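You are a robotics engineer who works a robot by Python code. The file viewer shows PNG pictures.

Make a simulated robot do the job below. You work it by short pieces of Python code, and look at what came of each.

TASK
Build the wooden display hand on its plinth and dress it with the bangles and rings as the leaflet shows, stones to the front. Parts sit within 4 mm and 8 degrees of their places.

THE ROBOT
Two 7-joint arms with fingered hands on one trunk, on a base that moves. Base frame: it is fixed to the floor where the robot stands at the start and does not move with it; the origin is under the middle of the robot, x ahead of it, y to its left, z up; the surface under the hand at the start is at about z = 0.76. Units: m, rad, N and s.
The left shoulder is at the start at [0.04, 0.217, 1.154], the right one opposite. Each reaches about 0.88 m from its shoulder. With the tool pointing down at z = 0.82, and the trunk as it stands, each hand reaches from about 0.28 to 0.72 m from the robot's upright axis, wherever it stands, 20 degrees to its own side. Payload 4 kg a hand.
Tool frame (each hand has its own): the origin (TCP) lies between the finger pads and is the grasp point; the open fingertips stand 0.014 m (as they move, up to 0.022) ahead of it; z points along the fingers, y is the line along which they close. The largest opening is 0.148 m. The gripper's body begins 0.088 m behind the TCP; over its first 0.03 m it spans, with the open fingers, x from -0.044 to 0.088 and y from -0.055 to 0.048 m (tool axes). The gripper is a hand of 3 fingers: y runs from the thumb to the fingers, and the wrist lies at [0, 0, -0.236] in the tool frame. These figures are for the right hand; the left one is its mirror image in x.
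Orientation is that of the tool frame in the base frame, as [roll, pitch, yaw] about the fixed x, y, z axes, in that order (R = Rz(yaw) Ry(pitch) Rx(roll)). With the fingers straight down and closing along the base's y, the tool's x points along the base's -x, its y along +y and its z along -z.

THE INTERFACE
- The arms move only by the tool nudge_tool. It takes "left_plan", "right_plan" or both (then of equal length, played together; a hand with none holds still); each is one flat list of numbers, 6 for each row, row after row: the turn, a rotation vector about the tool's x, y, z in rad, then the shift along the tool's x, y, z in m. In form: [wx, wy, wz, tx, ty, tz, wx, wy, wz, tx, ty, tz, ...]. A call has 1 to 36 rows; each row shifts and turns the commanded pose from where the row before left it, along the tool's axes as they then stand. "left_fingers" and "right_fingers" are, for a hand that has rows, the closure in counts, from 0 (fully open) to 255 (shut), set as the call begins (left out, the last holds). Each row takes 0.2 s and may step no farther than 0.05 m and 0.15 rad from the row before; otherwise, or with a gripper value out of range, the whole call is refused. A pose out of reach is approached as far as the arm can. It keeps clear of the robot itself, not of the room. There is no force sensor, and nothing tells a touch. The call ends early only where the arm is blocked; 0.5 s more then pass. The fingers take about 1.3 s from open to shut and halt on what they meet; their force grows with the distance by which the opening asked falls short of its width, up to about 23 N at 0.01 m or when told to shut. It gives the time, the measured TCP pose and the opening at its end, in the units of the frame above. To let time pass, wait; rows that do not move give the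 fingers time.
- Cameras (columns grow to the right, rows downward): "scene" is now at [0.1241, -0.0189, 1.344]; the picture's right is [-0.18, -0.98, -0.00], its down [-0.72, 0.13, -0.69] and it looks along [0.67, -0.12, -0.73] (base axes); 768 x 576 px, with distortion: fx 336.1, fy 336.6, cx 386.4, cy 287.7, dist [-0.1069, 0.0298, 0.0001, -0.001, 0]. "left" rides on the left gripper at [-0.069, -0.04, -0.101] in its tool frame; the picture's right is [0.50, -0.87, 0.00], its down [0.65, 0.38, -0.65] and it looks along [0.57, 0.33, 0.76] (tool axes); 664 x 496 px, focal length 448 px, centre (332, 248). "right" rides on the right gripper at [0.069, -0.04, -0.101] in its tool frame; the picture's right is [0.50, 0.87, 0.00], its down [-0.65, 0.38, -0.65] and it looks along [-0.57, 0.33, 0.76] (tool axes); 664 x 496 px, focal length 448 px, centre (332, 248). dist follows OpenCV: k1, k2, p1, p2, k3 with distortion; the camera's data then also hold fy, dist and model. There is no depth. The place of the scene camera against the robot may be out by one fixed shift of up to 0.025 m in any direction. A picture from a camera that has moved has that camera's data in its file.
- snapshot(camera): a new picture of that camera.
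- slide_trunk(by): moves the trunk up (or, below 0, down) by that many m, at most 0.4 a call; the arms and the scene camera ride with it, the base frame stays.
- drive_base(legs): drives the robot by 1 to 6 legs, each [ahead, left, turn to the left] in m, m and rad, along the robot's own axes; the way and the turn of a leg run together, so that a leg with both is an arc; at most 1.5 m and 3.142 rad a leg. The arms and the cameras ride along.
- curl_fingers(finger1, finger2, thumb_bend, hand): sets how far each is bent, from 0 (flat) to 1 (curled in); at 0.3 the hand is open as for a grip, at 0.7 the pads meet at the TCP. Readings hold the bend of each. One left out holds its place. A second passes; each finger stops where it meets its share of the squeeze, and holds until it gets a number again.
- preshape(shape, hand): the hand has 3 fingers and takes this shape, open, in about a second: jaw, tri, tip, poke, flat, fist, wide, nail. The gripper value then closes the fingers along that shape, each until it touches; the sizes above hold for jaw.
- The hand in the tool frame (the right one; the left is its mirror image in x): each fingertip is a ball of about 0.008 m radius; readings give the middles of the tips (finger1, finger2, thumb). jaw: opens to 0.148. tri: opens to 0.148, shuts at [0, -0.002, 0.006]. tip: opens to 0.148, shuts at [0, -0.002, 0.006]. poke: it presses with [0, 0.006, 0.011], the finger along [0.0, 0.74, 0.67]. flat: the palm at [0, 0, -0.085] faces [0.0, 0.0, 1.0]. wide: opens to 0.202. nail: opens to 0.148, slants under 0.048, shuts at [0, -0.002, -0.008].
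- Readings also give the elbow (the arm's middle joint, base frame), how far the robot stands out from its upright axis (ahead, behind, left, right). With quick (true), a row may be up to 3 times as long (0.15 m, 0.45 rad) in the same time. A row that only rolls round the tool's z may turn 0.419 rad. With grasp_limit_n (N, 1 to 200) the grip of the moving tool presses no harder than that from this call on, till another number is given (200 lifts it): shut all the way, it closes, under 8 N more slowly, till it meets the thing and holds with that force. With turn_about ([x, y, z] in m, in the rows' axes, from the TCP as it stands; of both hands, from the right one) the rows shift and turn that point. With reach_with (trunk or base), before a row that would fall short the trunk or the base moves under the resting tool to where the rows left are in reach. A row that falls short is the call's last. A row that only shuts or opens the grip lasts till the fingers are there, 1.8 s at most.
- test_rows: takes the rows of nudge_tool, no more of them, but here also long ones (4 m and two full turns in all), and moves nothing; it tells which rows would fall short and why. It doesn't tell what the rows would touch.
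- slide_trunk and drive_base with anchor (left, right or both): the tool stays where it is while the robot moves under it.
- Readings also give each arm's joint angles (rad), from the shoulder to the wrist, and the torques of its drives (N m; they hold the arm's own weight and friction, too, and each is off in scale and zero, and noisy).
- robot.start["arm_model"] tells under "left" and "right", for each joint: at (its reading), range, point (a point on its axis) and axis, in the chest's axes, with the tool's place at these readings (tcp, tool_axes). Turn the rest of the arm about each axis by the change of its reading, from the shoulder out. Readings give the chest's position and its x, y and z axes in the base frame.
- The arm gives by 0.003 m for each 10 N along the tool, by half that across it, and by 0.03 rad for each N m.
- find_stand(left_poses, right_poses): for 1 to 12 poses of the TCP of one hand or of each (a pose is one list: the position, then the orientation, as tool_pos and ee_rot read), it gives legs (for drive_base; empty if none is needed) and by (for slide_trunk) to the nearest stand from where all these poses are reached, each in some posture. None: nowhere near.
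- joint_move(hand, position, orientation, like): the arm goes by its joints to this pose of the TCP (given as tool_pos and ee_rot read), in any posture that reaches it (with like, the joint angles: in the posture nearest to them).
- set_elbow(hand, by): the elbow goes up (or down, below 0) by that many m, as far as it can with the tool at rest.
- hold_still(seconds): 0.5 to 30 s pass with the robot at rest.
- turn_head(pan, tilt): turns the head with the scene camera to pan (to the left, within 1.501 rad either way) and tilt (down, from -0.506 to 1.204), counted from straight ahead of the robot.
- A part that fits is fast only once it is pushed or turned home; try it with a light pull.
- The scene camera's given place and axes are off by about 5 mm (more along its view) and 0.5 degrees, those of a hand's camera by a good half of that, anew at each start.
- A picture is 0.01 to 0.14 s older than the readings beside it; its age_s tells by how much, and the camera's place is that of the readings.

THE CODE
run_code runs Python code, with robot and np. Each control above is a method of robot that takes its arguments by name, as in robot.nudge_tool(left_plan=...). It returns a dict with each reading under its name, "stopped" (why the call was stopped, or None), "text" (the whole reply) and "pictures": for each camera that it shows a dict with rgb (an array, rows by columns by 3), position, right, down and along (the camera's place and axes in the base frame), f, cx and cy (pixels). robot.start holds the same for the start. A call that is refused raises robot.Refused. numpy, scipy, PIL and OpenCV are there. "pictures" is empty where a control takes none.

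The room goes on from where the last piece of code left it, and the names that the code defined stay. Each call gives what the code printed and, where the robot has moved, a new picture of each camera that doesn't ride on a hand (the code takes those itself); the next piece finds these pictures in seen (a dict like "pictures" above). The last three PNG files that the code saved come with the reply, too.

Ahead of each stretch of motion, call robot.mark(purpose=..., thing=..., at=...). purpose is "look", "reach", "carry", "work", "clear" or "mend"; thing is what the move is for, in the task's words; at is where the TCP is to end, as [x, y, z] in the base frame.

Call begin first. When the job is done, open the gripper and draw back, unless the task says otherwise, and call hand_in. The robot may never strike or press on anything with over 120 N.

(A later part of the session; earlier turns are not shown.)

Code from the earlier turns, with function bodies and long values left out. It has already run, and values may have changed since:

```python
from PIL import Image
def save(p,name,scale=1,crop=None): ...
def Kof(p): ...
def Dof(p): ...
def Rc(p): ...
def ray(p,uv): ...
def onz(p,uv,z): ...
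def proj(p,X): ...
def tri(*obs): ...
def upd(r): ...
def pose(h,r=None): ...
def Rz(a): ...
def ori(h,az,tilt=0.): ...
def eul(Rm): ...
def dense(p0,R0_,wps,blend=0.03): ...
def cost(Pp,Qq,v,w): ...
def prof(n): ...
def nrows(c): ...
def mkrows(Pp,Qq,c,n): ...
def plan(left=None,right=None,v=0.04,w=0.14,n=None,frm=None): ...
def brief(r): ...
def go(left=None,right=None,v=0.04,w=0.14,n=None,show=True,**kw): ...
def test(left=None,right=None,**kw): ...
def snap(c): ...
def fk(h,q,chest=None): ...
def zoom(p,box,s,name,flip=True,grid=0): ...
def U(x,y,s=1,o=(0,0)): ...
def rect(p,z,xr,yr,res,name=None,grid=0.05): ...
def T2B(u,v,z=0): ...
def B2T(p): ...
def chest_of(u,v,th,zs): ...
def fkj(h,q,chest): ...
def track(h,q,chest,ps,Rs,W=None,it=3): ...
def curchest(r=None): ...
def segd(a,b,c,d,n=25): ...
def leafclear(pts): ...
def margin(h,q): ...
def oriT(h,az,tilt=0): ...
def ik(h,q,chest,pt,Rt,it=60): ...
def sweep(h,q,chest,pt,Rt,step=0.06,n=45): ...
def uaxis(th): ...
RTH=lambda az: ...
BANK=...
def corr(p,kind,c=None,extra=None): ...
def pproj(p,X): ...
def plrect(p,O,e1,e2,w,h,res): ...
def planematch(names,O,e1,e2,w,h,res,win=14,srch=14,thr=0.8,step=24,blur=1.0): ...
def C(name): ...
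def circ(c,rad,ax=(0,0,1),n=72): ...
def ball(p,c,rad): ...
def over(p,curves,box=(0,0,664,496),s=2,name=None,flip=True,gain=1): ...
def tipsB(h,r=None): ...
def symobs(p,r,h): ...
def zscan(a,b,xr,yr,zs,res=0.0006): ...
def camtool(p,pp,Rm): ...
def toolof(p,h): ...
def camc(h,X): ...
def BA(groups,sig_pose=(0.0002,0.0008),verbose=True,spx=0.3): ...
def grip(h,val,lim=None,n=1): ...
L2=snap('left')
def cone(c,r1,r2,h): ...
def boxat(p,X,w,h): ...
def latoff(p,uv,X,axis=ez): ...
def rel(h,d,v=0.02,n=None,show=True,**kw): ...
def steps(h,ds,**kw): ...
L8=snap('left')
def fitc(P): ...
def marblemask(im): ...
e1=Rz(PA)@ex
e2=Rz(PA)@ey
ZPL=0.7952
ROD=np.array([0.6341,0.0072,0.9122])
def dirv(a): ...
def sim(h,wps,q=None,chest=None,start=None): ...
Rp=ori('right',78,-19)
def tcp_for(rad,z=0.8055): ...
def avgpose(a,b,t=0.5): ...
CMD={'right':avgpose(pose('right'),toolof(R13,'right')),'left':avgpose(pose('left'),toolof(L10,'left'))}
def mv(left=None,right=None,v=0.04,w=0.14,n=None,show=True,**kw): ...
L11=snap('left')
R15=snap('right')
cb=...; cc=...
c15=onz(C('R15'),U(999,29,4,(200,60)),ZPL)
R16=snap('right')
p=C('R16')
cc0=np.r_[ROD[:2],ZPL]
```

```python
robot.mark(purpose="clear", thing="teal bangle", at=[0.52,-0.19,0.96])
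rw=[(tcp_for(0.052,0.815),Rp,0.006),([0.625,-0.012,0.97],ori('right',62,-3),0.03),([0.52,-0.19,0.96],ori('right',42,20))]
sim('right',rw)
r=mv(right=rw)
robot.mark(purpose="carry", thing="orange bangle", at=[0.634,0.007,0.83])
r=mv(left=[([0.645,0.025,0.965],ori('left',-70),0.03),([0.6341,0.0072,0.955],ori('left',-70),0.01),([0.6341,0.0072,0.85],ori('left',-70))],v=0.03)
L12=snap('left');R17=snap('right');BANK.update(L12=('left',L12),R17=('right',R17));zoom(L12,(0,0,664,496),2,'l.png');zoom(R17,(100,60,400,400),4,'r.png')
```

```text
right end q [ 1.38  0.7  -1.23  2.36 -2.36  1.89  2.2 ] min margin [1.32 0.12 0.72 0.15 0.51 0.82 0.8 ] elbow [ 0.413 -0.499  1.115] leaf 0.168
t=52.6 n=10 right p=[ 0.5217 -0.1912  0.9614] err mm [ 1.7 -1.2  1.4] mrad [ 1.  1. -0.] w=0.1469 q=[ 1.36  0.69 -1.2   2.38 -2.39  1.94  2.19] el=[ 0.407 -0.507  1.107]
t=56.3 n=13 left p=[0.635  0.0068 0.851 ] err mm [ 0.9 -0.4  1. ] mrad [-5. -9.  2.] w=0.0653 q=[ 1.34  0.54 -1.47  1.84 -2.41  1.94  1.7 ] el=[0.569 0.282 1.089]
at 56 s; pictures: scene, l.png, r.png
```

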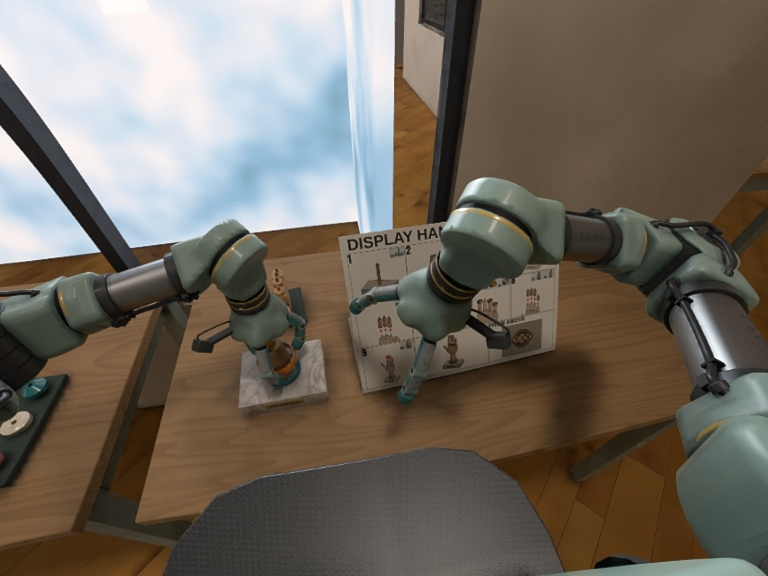

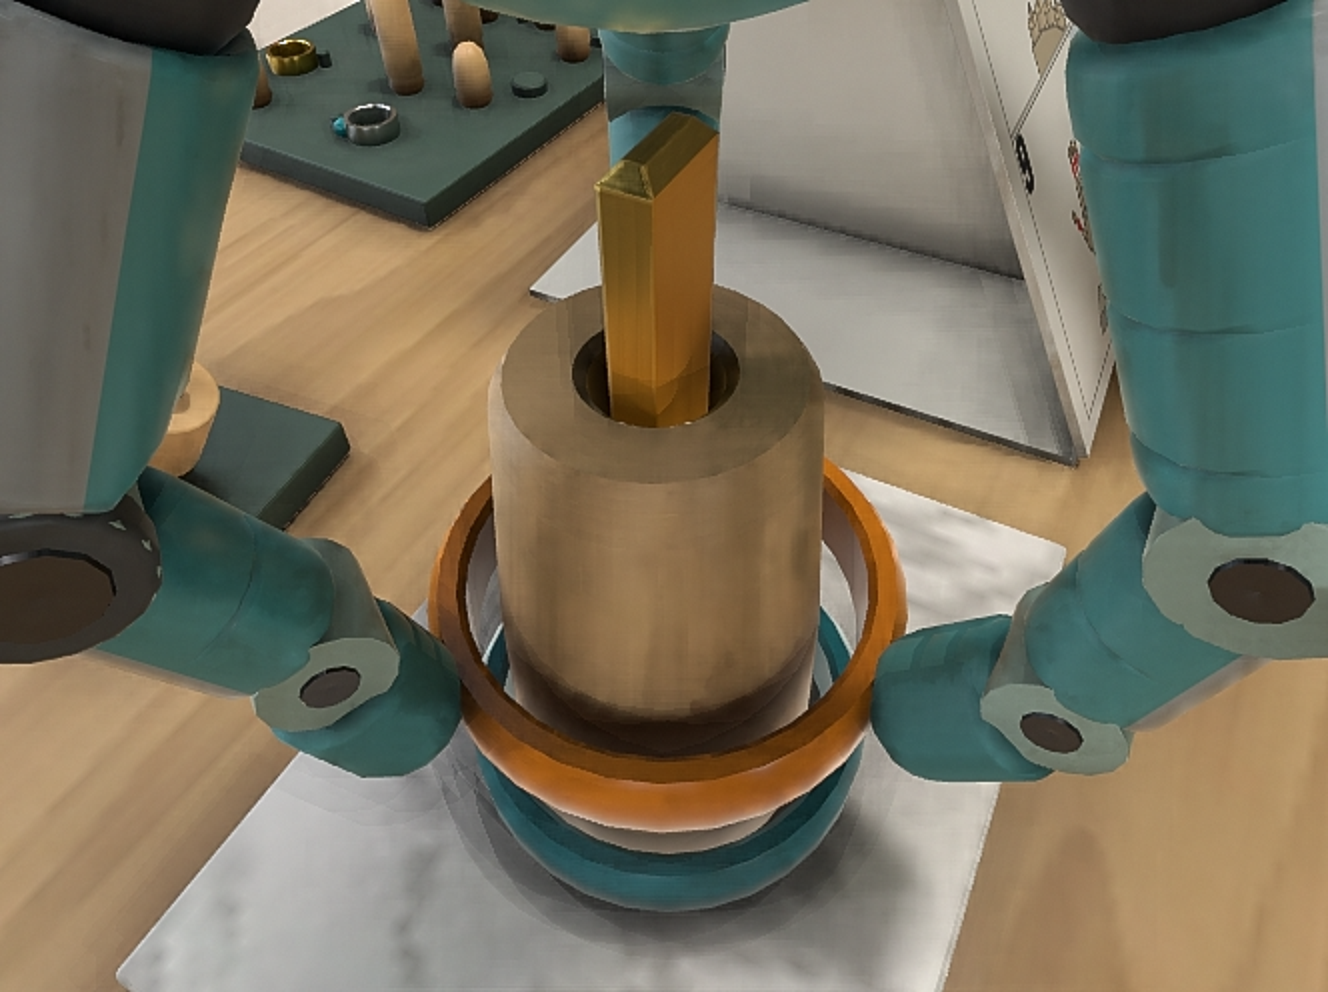

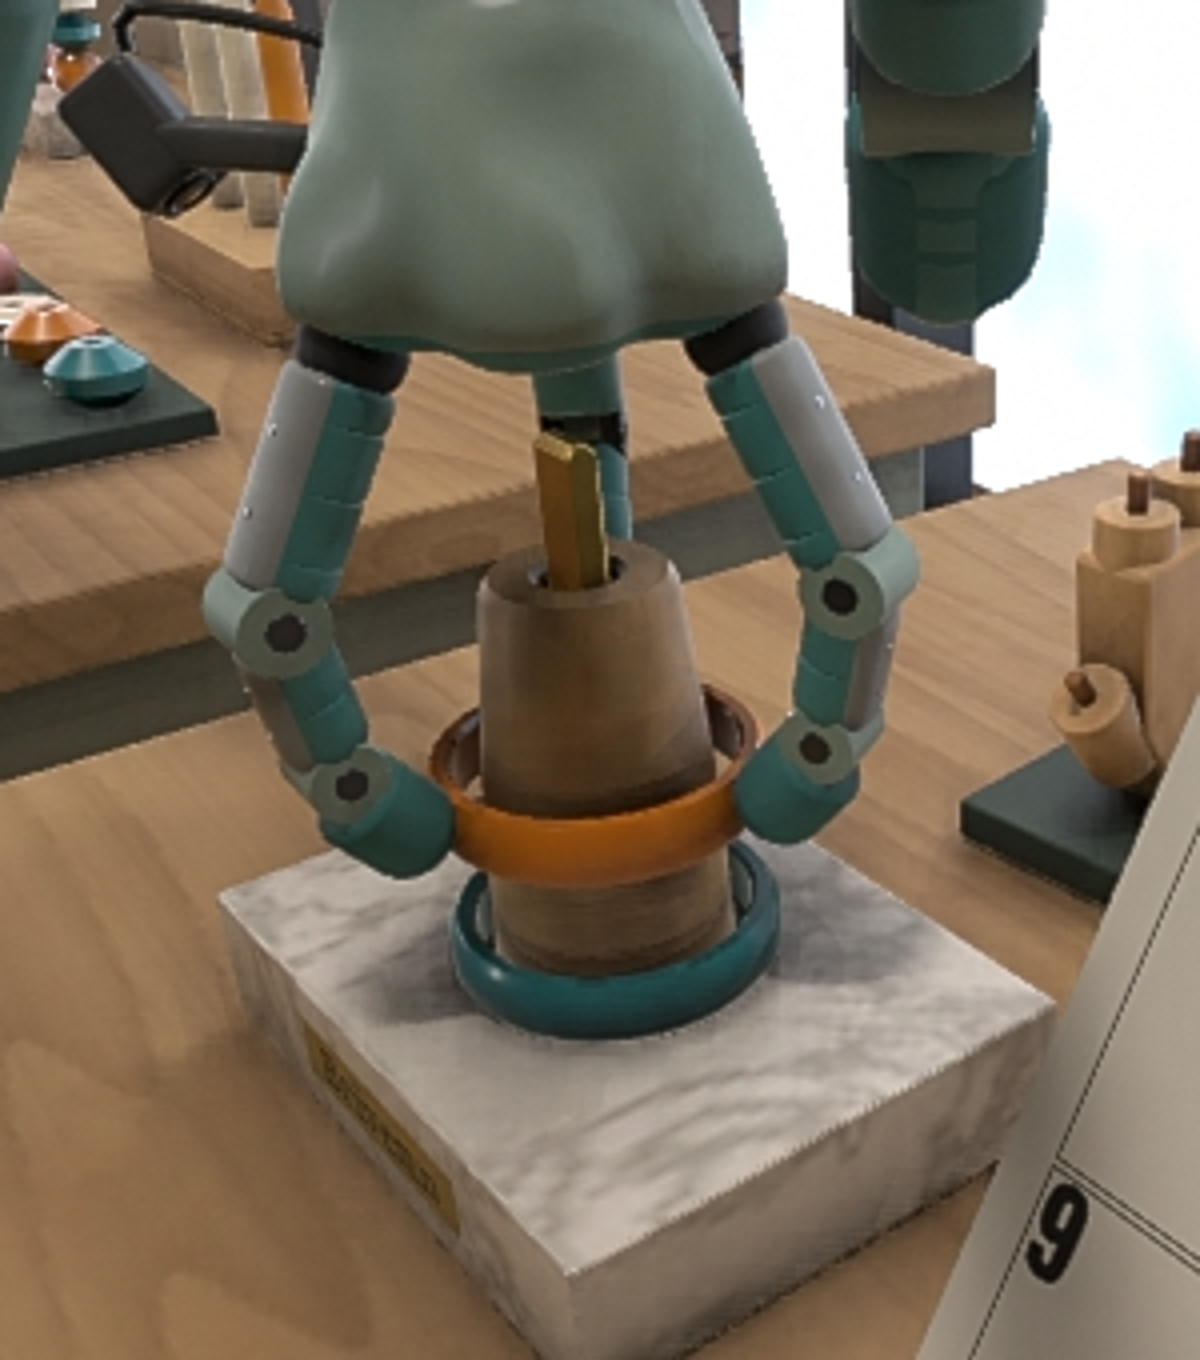

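```python
CMD['left']=(CMD['left'][0],avgpose(pose('left'),toolof(L12,'left'))[1])
r=mv(left=[(CMD['left'][0]+0.0007*dirv(20)+[0,0,-0.021],ori('left',-70))],v=0.01)
L13=snap('left');R18=snap('right');zoom(L13,(180,150,490,450),3,'l.png');zoom(R18,(140,130,360,360),5,'r.png')
```

```text
t=57.5 n=3 left p=[0.6339 0.0058 0.8306] err mm [-0.9 -1.6  1.6] mrad [-1.  2.  1.] w=0.0650 q=[ 1.3   0.53 -1.48  1.81 -2.43  1.91  1.7 ] el=[0.564 0.277 1.074]
at 57 s; pictures: scene, l.png, r.png
```

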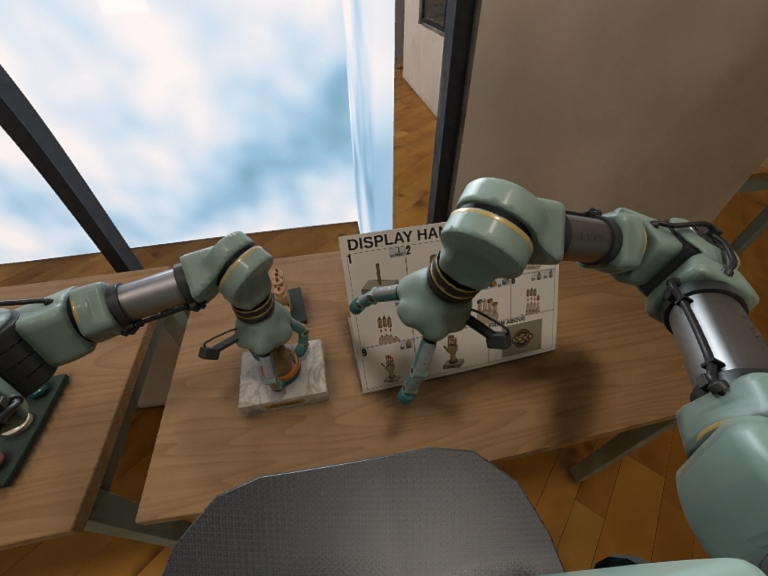

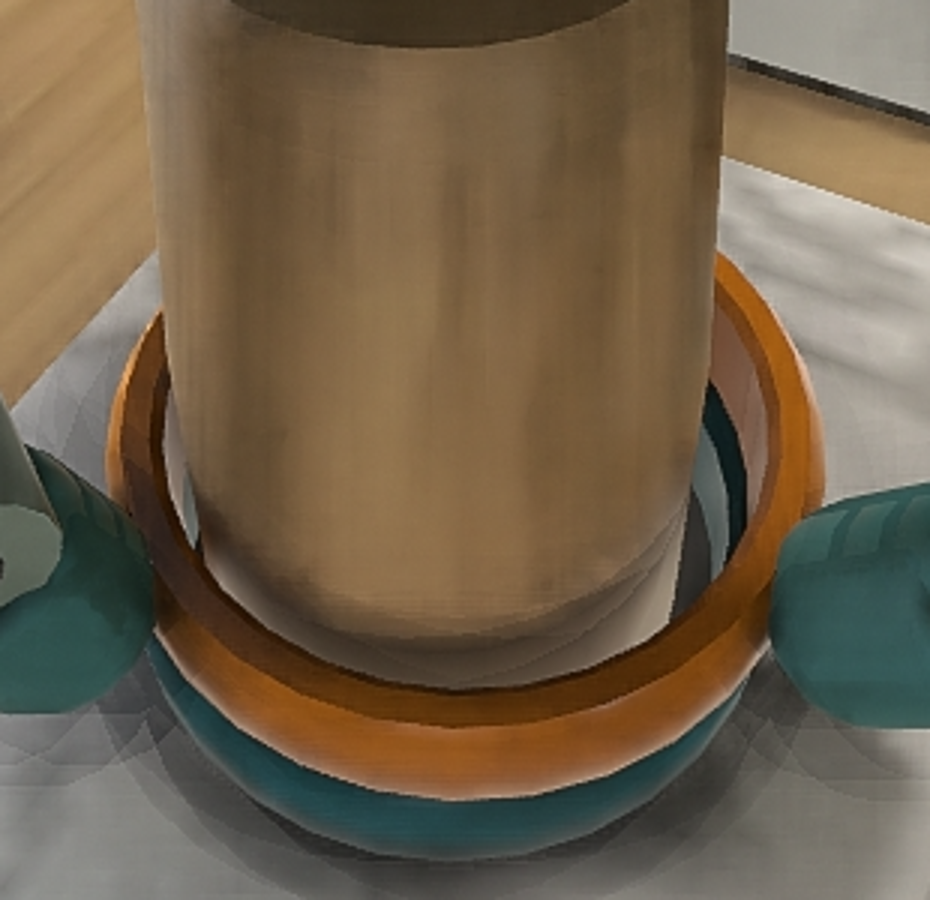

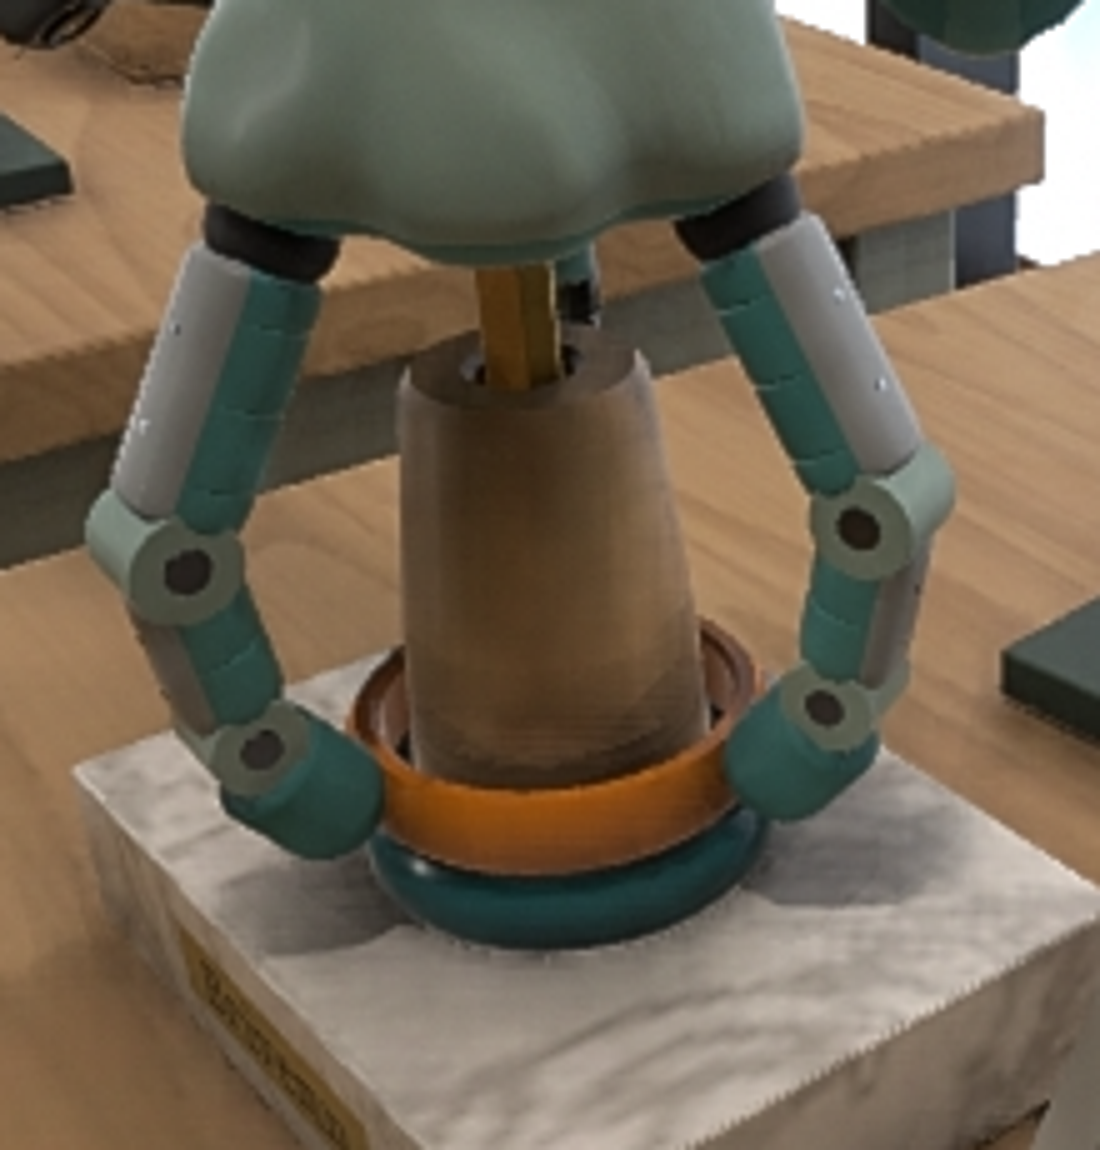

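```python
r=mv(left=[(CMD['left'][0]+0.0017*dirv(30)+[0,0,-0.0007],None)],n=2)
L14=snap('left');a=zoom(L14,(180,150,490,450),2.5,None)
robot.mark(purpose="clear", thing="orange bangle", at=[0.635,0.007,0.96])
r=grip('left',100,200)
L15=snap('left');R19=snap('right');b=zoom(L15,(180,150,490,450),2.5,None);Image.fromarray(np.hstack([np.array(a),np.array(b)])).save('l.png');zoom(R19,(140,130,360,360),5,'r.png')
```

```text
t=58.3 n=2 left p=[0.6363 0.0071 0.8289] err mm [ 0.1 -1.2  0.6] mrad [-1.  2.  1.] w=0.0651 q=[ 1.3   0.53 -1.48  1.81 -2.42  1.91  1.69] el=[0.565 0.281 1.073]
t 59.5 None left p [0.6362, 0.0071, 0.8289] w 0.0898 [[-0.046, 0.0261, 0.0066], [0.0462, 0.027, 0.0056], [0.0001, -0.0532, 0.006]]
at 60 s; pictures: scene, l.png, r.png
```

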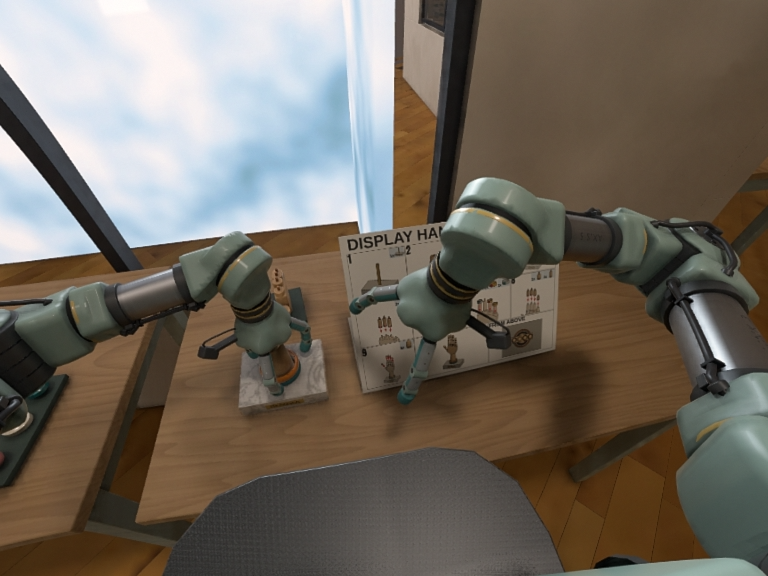

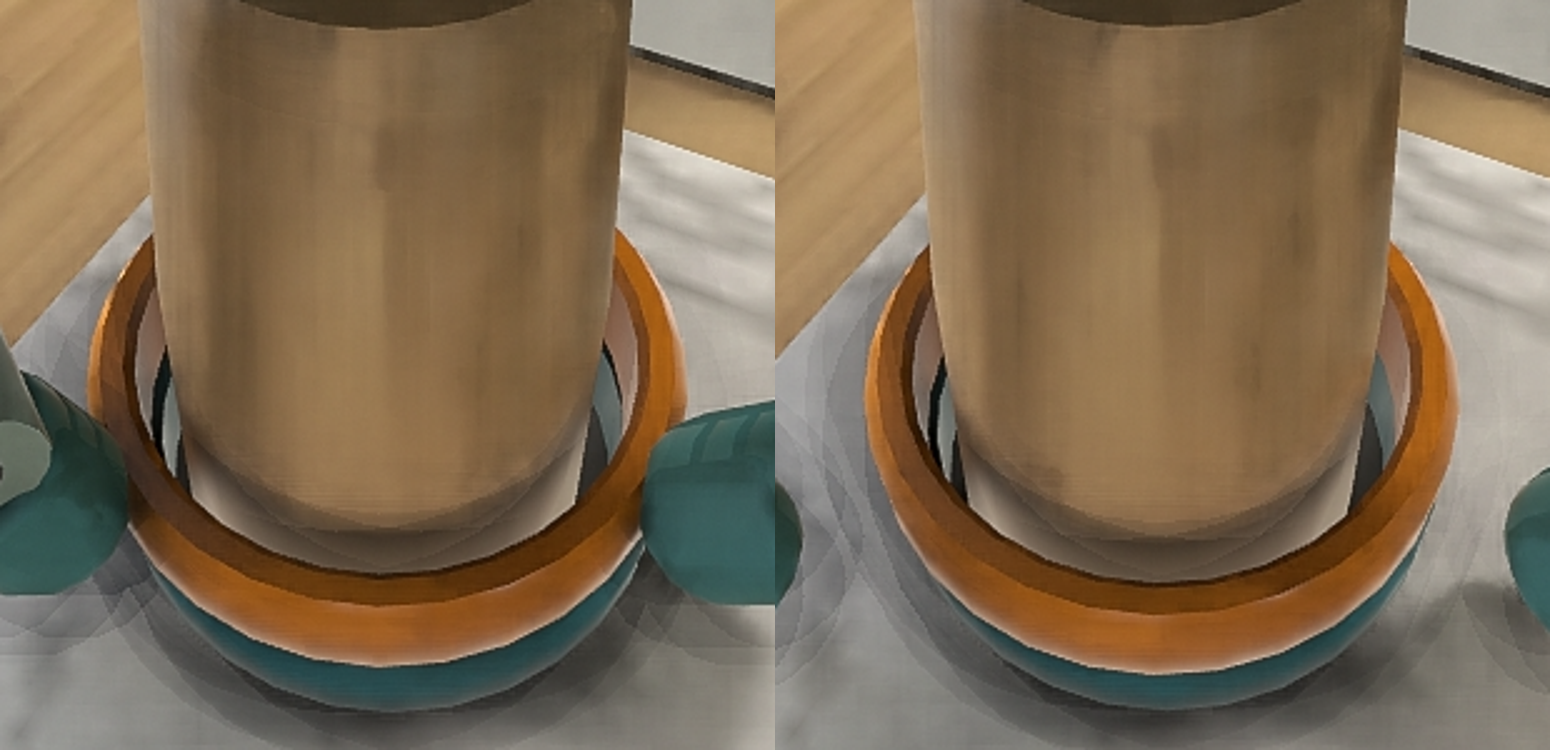

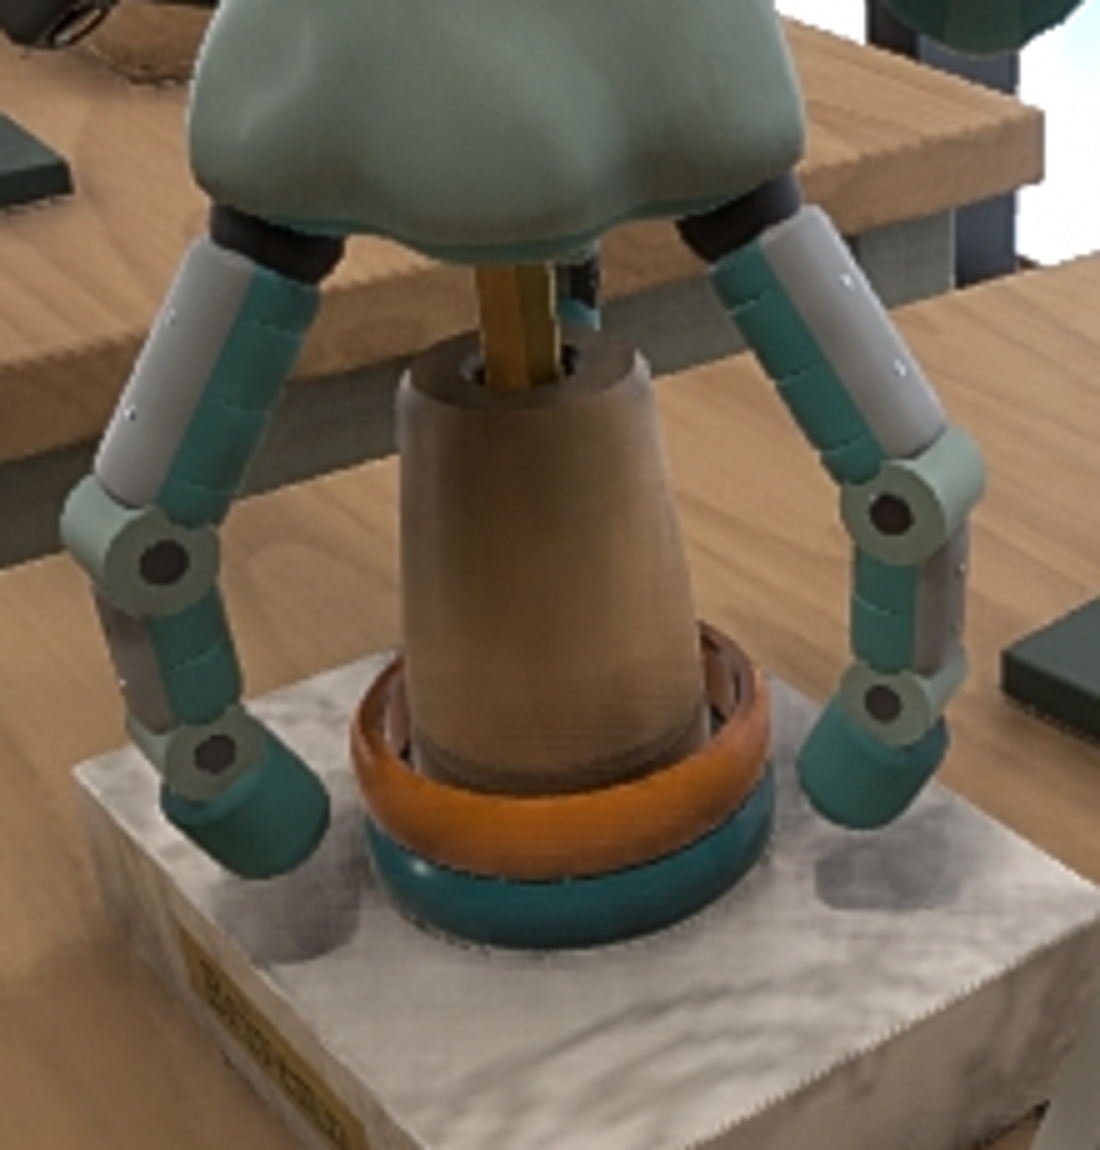

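```python
zoom(L2,(215,210,355,355),9,'a.png');zoom(L11,(85,135,265,305),7,'b.png');zoom(L8,(290,0,545,245),5,'c.png')
```

```text
at 60 s; pictures: a.png, b.png, c.png
```

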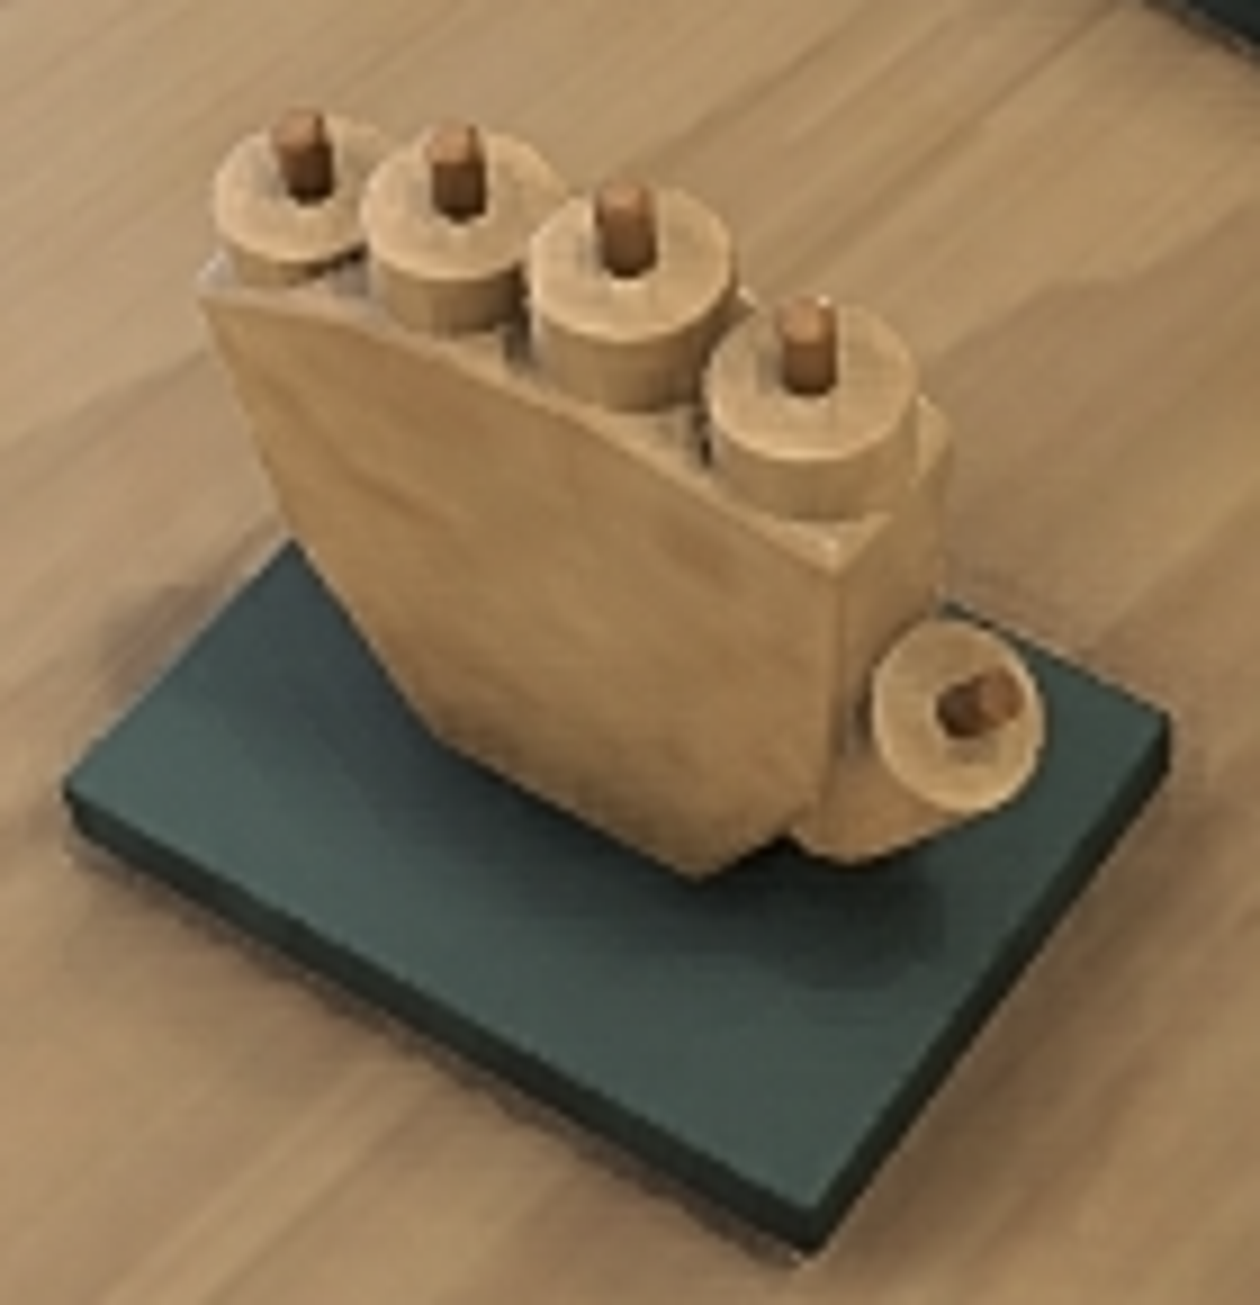

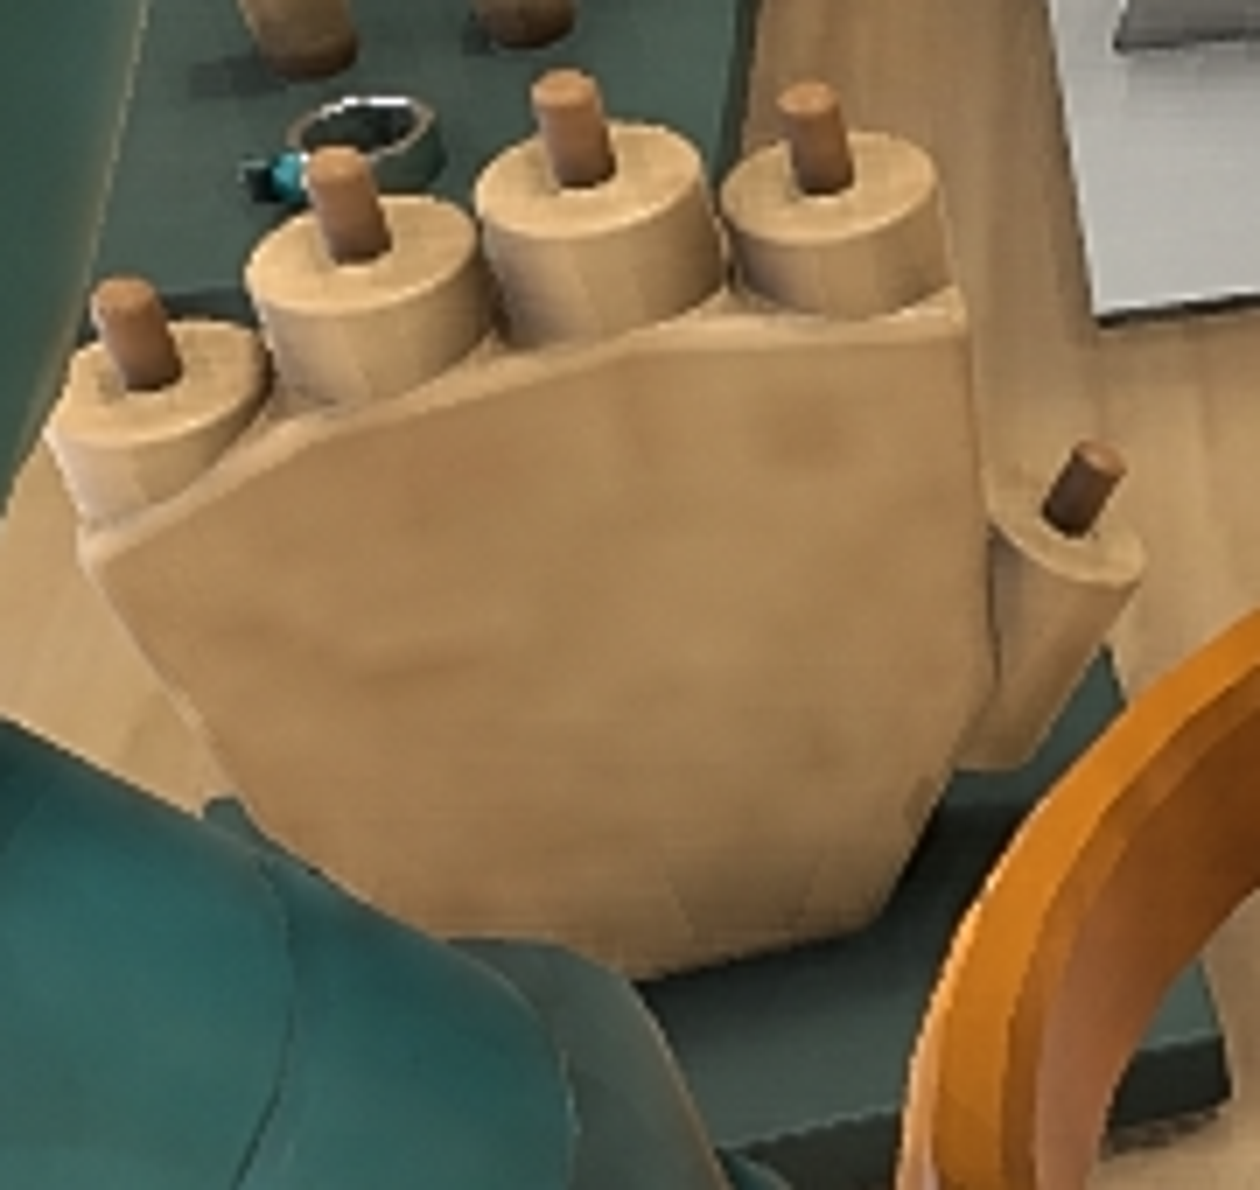

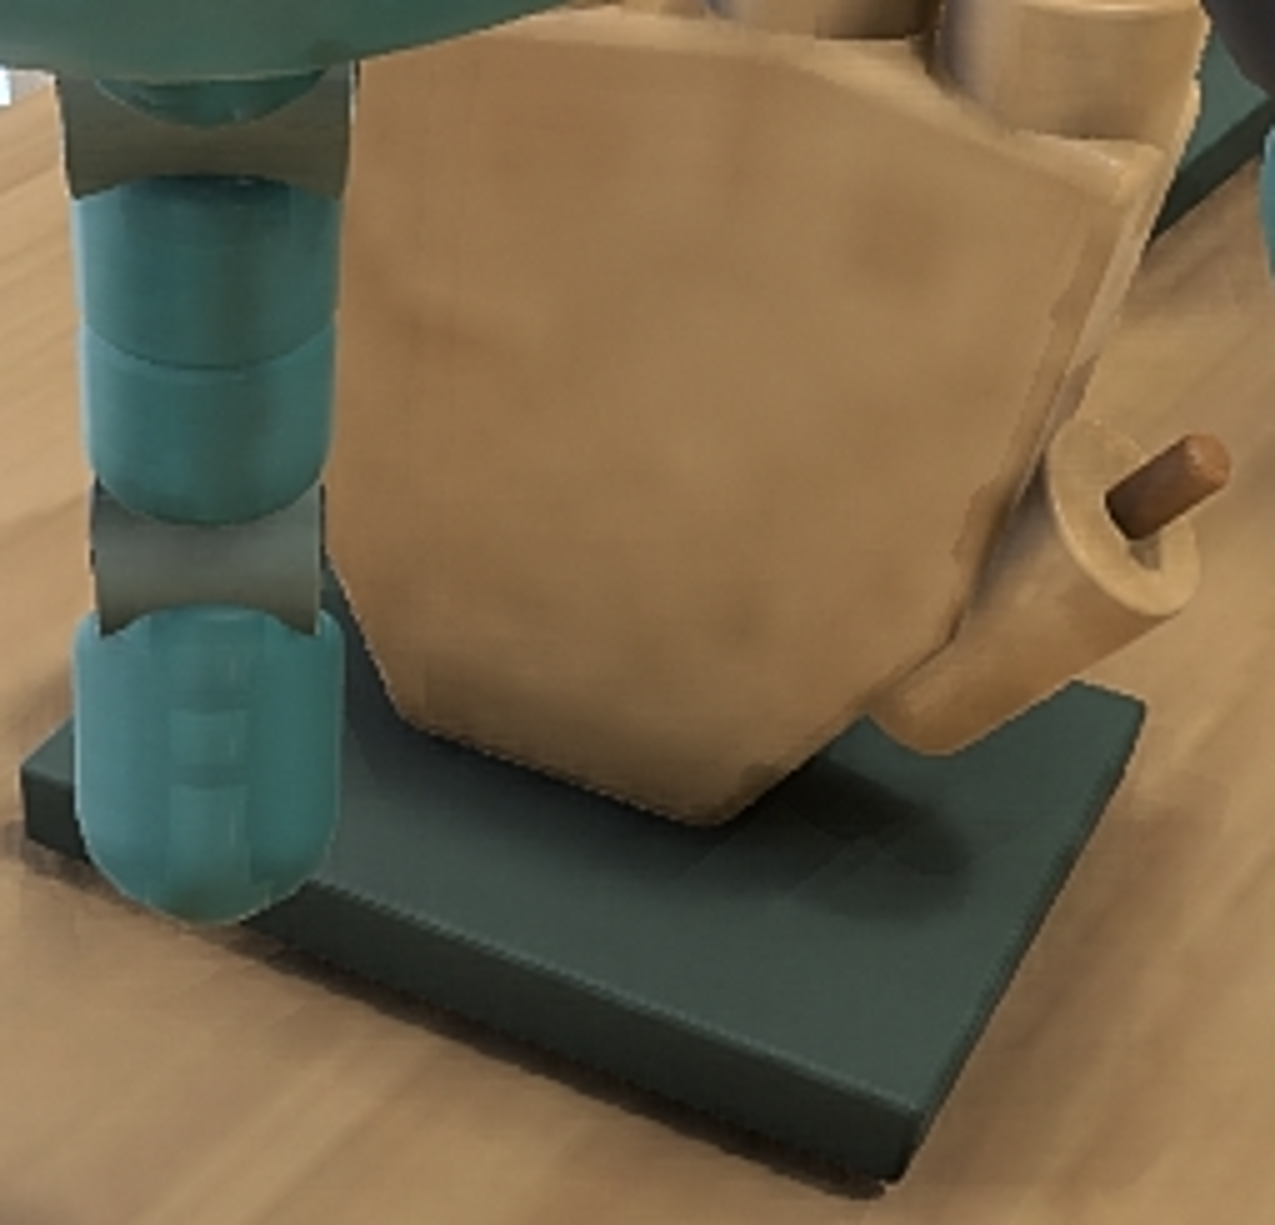

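```python
A=lambda x,y:(C('L2b'),U(x,y,9,(215,210)));B=lambda x,y:(C('L11'),U(x,y,7,(85,135)));D=lambda x,y:(C('L8'),U(x,y,5,(290,0)));E=lambda x,y:(C('L1'),U(x,y,6,(170,85)));F=lambda x,y:(C('R17'),U(x,y,4,(100,60)))
PT=dict(
 little=tri(A(298,128),B(124,293),E(481,97)),ring=tri(A(455,143),B(336,161),E(545,93)),mid=tri(A(624,202),B(565,85),E(617,110),F(1195,433)),idx=tri(A(806,320),B(808,96),E(694,176),F(1140,474)),thumb=tri(A(997,693),B(1102,458),D(1208,458),E(786,413),F(1074,680)),
 little0=tri(A(312,183),B(152,374)),ring0=tri(A(461,198),B(360,246)),mid0=tri(A(630,256),B(585,171)),idx0=tri(A(811,373),B(826,179),F(1138,510)),thumb0=tri(A(958,714),B(1066,517),D(1130,515),F(1085,700)),
 botN=tri(A(700,883),B(875,925),D(716,828),E(656,550)),botF=tri(A(438,738),D(400,715),E(538,478)),topN=tri(A(835,568),B(965,340),D(1125,200),E(697,312)),topF=tri(A(200,305),B(103,568),E(432,192)),
 stN=tri(A(812,1212),D(918,1110),E(673,692)),stF=tri(A(62,790),D(22,770),E(350,485)),stR=tri(A(1170,712),D(1146,704),E(917,518)))
for k,v in PT.items(): print(k,v)
d=PT['idx'][0]-PT['little'][0];print(np.degrees(np.arctan2(d[1],d[0])),np.linalg.norm(d[:2]));d=PT['thumb'][0]-PT['little'][0];print(np.degrees(np.arctan2(d[1],d[0])));d=PT['stN'][0]-PT['stF'][0];print(np.degrees(np.arctan2(d[1],d[0])));d=PT['topN'][0]-PT['topF'][0];print(np.degrees(np.arctan2(d[1],d[0])))
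```

```text
little (array([ 0.8479, -0.023 ,  0.8629]), [0.0006, 0.0005, 0.0001])
ring (array([ 0.8259, -0.0225,  0.8728]), [0.0006, 0.0004, 0.0002])
mid (array([ 0.8046, -0.0229,  0.8766]), [0.0005, 0.001, 0.0003, 0.001])
idx (array([ 0.7828, -0.0221,  0.8715]), [0.0002, 0.0009, 0.0004, 0.001])
thumb (array([ 0.7608, -0.0216,  0.8234]), [0.0005, 0.0013, 0.0003, 0.0005, 0.0004])
little0 (array([ 0.8484, -0.0237,  0.8535]), [0.0005, 0.0005])
ring0 (array([ 0.8264, -0.0229,  0.8637]), [0.0007, 0.0007])
mid0 (array([ 0.8044, -0.0224,  0.8676]), [0.0006, 0.0006])
idx0 (array([ 0.7827, -0.0226,  0.8623]), [0.0005, 0.001, 0.0006])
thumb0 (array([ 0.7657, -0.0218,  0.8159]), [0.0007, 0.0011, 0.0004, 0.0003])
botN (array([ 0.7957, -0.0109,  0.7739]), [0.0004, 0.0009, 0.0005, 0.0007])
botF (array([ 0.8359, -0.0127,  0.773 ]), [0.0005, 0.0006, 0.0001])
topN (array([ 0.7732, -0.0105,  0.8488]), [0.0009, 0.0013, 0.0003, 0.0006])
topF (array([ 0.8567, -0.012 ,  0.8408]), [0.0005, 0.0007, 0.0007])
stN (array([0.7629, 0.0169, 0.7704]), [0.0003, 0.0002, 0.0001])
stF (array([0.8716, 0.0148, 0.7698]), [0.0002, 0.0005, 0.0004])
stR (array([ 0.7613, -0.0622,  0.7702]), [0.0005, 0.0003, 0.0004])
179.24765668643545 0.06513487268260378
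179.09591393459922
178.89032222971963
179.0063720140561
at 60 s; pictures: none, as the robot has not moved
```

```python
PC=np.array([0.8153,-0.0227,0.7725]);PAZ=179.0
Rg=ori('left',-31.1);print(Rg[:,1],Rg[:,0])
G=PC+0.0064*Rg[:,1];G[2]=0.832
c0=CMD['left'][0]
lw=[([c0[0],c0[1],0.955],ori('left',-70),0.02),([G[0]-0.01,G[1],0.955],Rg,0.03),([G[0],G[1],0.90],Rg)]
sim('left',lw+[(G,Rg)]);pl,n=plan(lw+[(G,Rg)],frm=CMD);print(robot.test_rows(**pl)['text'])
```

```text
[-0.0175 -0.9998  0.    ] [ 0.9998 -0.0175  0.    ]
left end q [ 1.38  0.09 -1.4   0.6  -2.37  1.81  1.65] min margin [1.4  0.49 1.08 0.56 0.44 0.76 1.31] elbow [0.58  0.119 1.095] leaf 0.165
every row is in reach
left fingertips at the last pose, as now bent (base frame): [[0.768, -0.056, 0.826], [0.86, -0.059, 0.826], [0.816, 0.022, 0.826]]
at 60 s; pictures: scene
```

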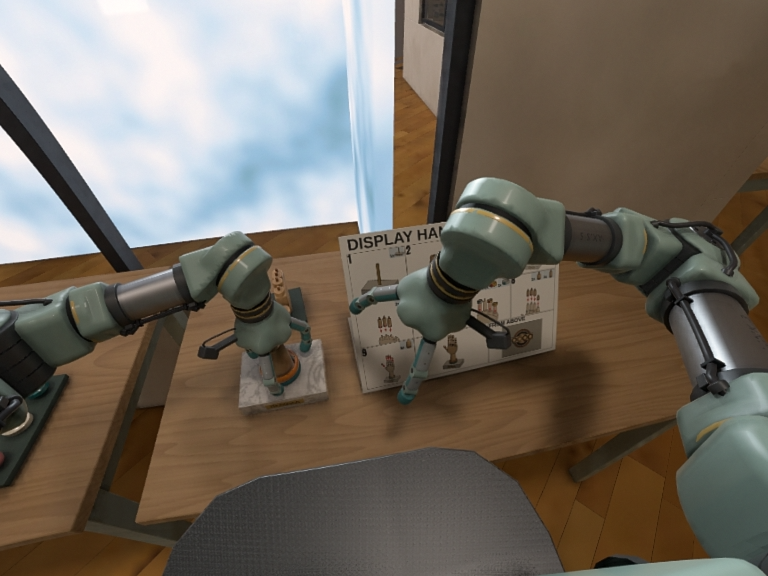

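```python
robot.mark(purpose="reach", thing="palm", at=[float(x) for x in G])
r=mv(left=lw)
L16=snap('left');BANK['L16']=('left',L16)
def palmcurves(c,Rm):
    "palm frame: x toward thumb, z up, origin bottom centre"
    out=[]
    for s,hh in ((0.033,0.0898),(0.011,0.0948),(-0.011,0.091),(-0.033,0.081)):
        out+=[(circ(c+Rm@[s,0,hh],0.0105,Rm[:,2]),0),(circ(c+Rm@[s,0,hh+0.0095],0.0026,Rm[:,2]),1)]
    ax=Rm@[np.sin(0.61),0,np.cos(0.61)];b=c+Rm@[0.0496,0,0.0434];out+=[(circ(b,0.0105,ax),0),(circ(b+ax*0.0095,0.0026,ax),1)]
    out.append((c+np.array([[0.02,0.012,0],[-0.02,0.012,0],[-0.02,-0.012,0],[0.02,-0.012,0],[0.02,0.012,0]])@Rm.T,2))
    return out
over(C('L16'),palmcurves(PC,Rz(PAZ)),name='l.png');print(toolof(L16,'left')[0])
```

```text
t=62.9 n=11 left p=[ 0.8142 -0.0309  0.9013] err mm [-1.  -1.8  1.3] mrad [ 2.  5. -2.] w=0.0899 q=[ 1.5   0.15 -1.45  0.73 -2.33  1.95  1.67] el=[0.584 0.138 1.14 ]
[ 0.8149 -0.0308  0.8997]
at 63 s; pictures: scene, l.png
```

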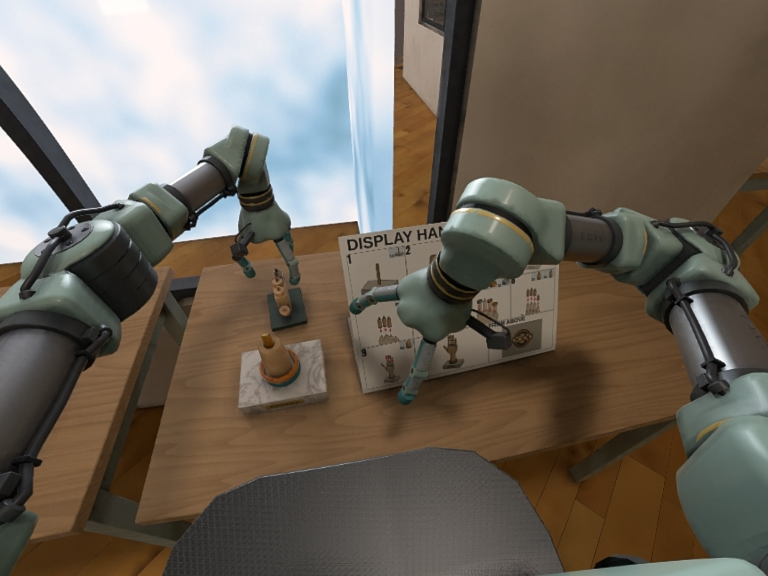

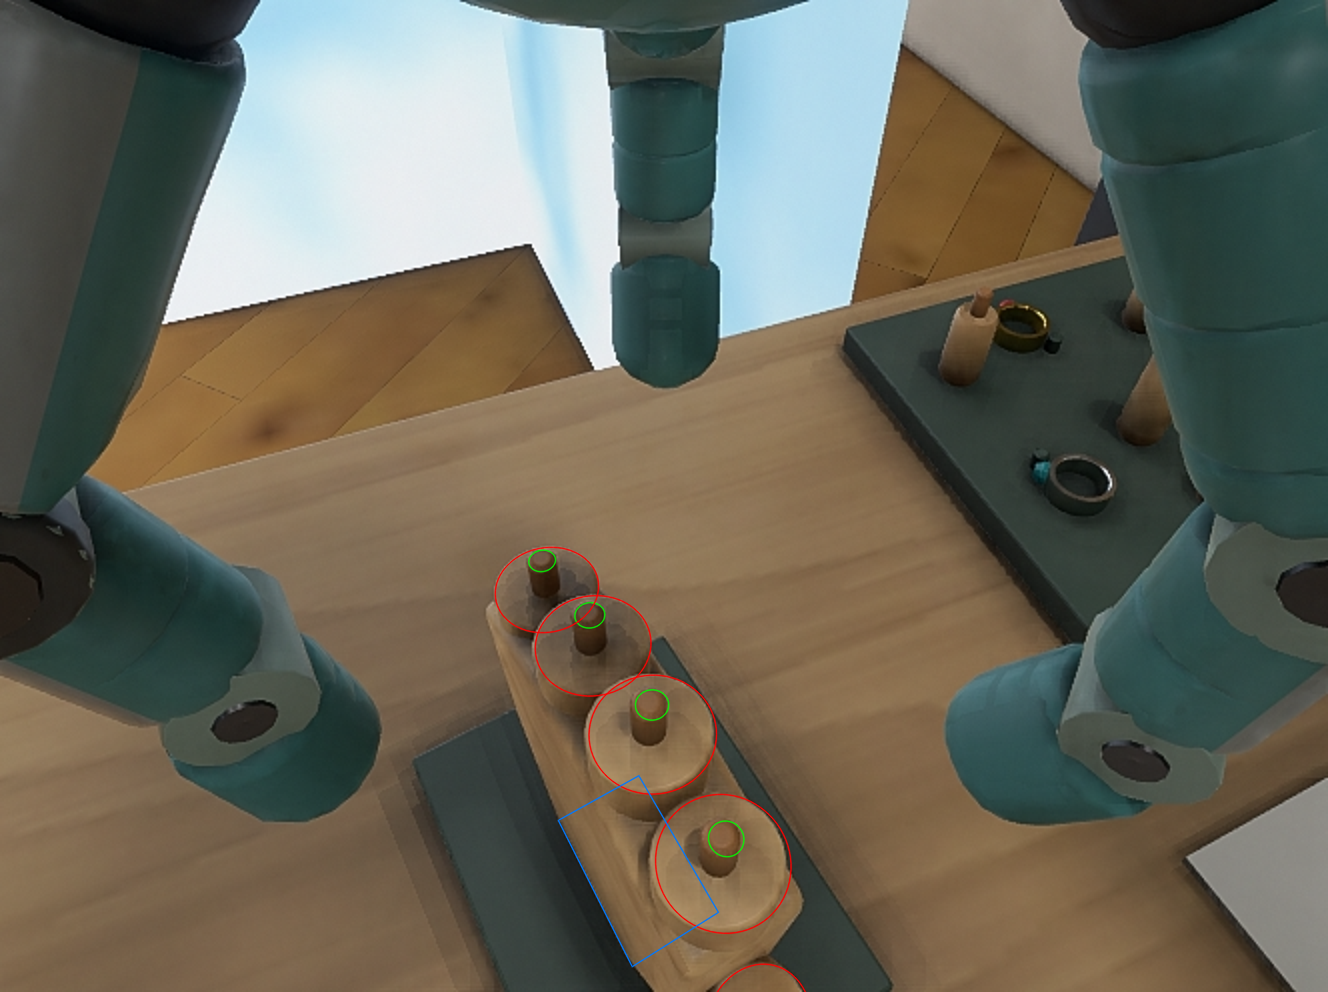

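```python
r=mv(left=[(G+[0.0003,0.0015,0],Rg)],v=0.025)
L17=snap('left');BANK['L17']=('left',L17)
over(C('L17'),palmcurves(PC,Rz(PAZ)),name='l.png');print(toolof(L17,'left')[0],G)
```

```text
t=64.3 n=5 left p=[ 0.815  -0.0288  0.83  ] err mm [-0.5 -1.2 -2. ] mrad [ 3.  8. -5.] w=0.0899 q=[ 1.39  0.12 -1.44  0.66 -2.34  1.81  1.69] el=[0.582 0.128 1.098]
[ 0.8144 -0.0295  0.8294] [ 0.8152 -0.0291  0.832 ]
at 64 s; pictures: scene, l.png
```

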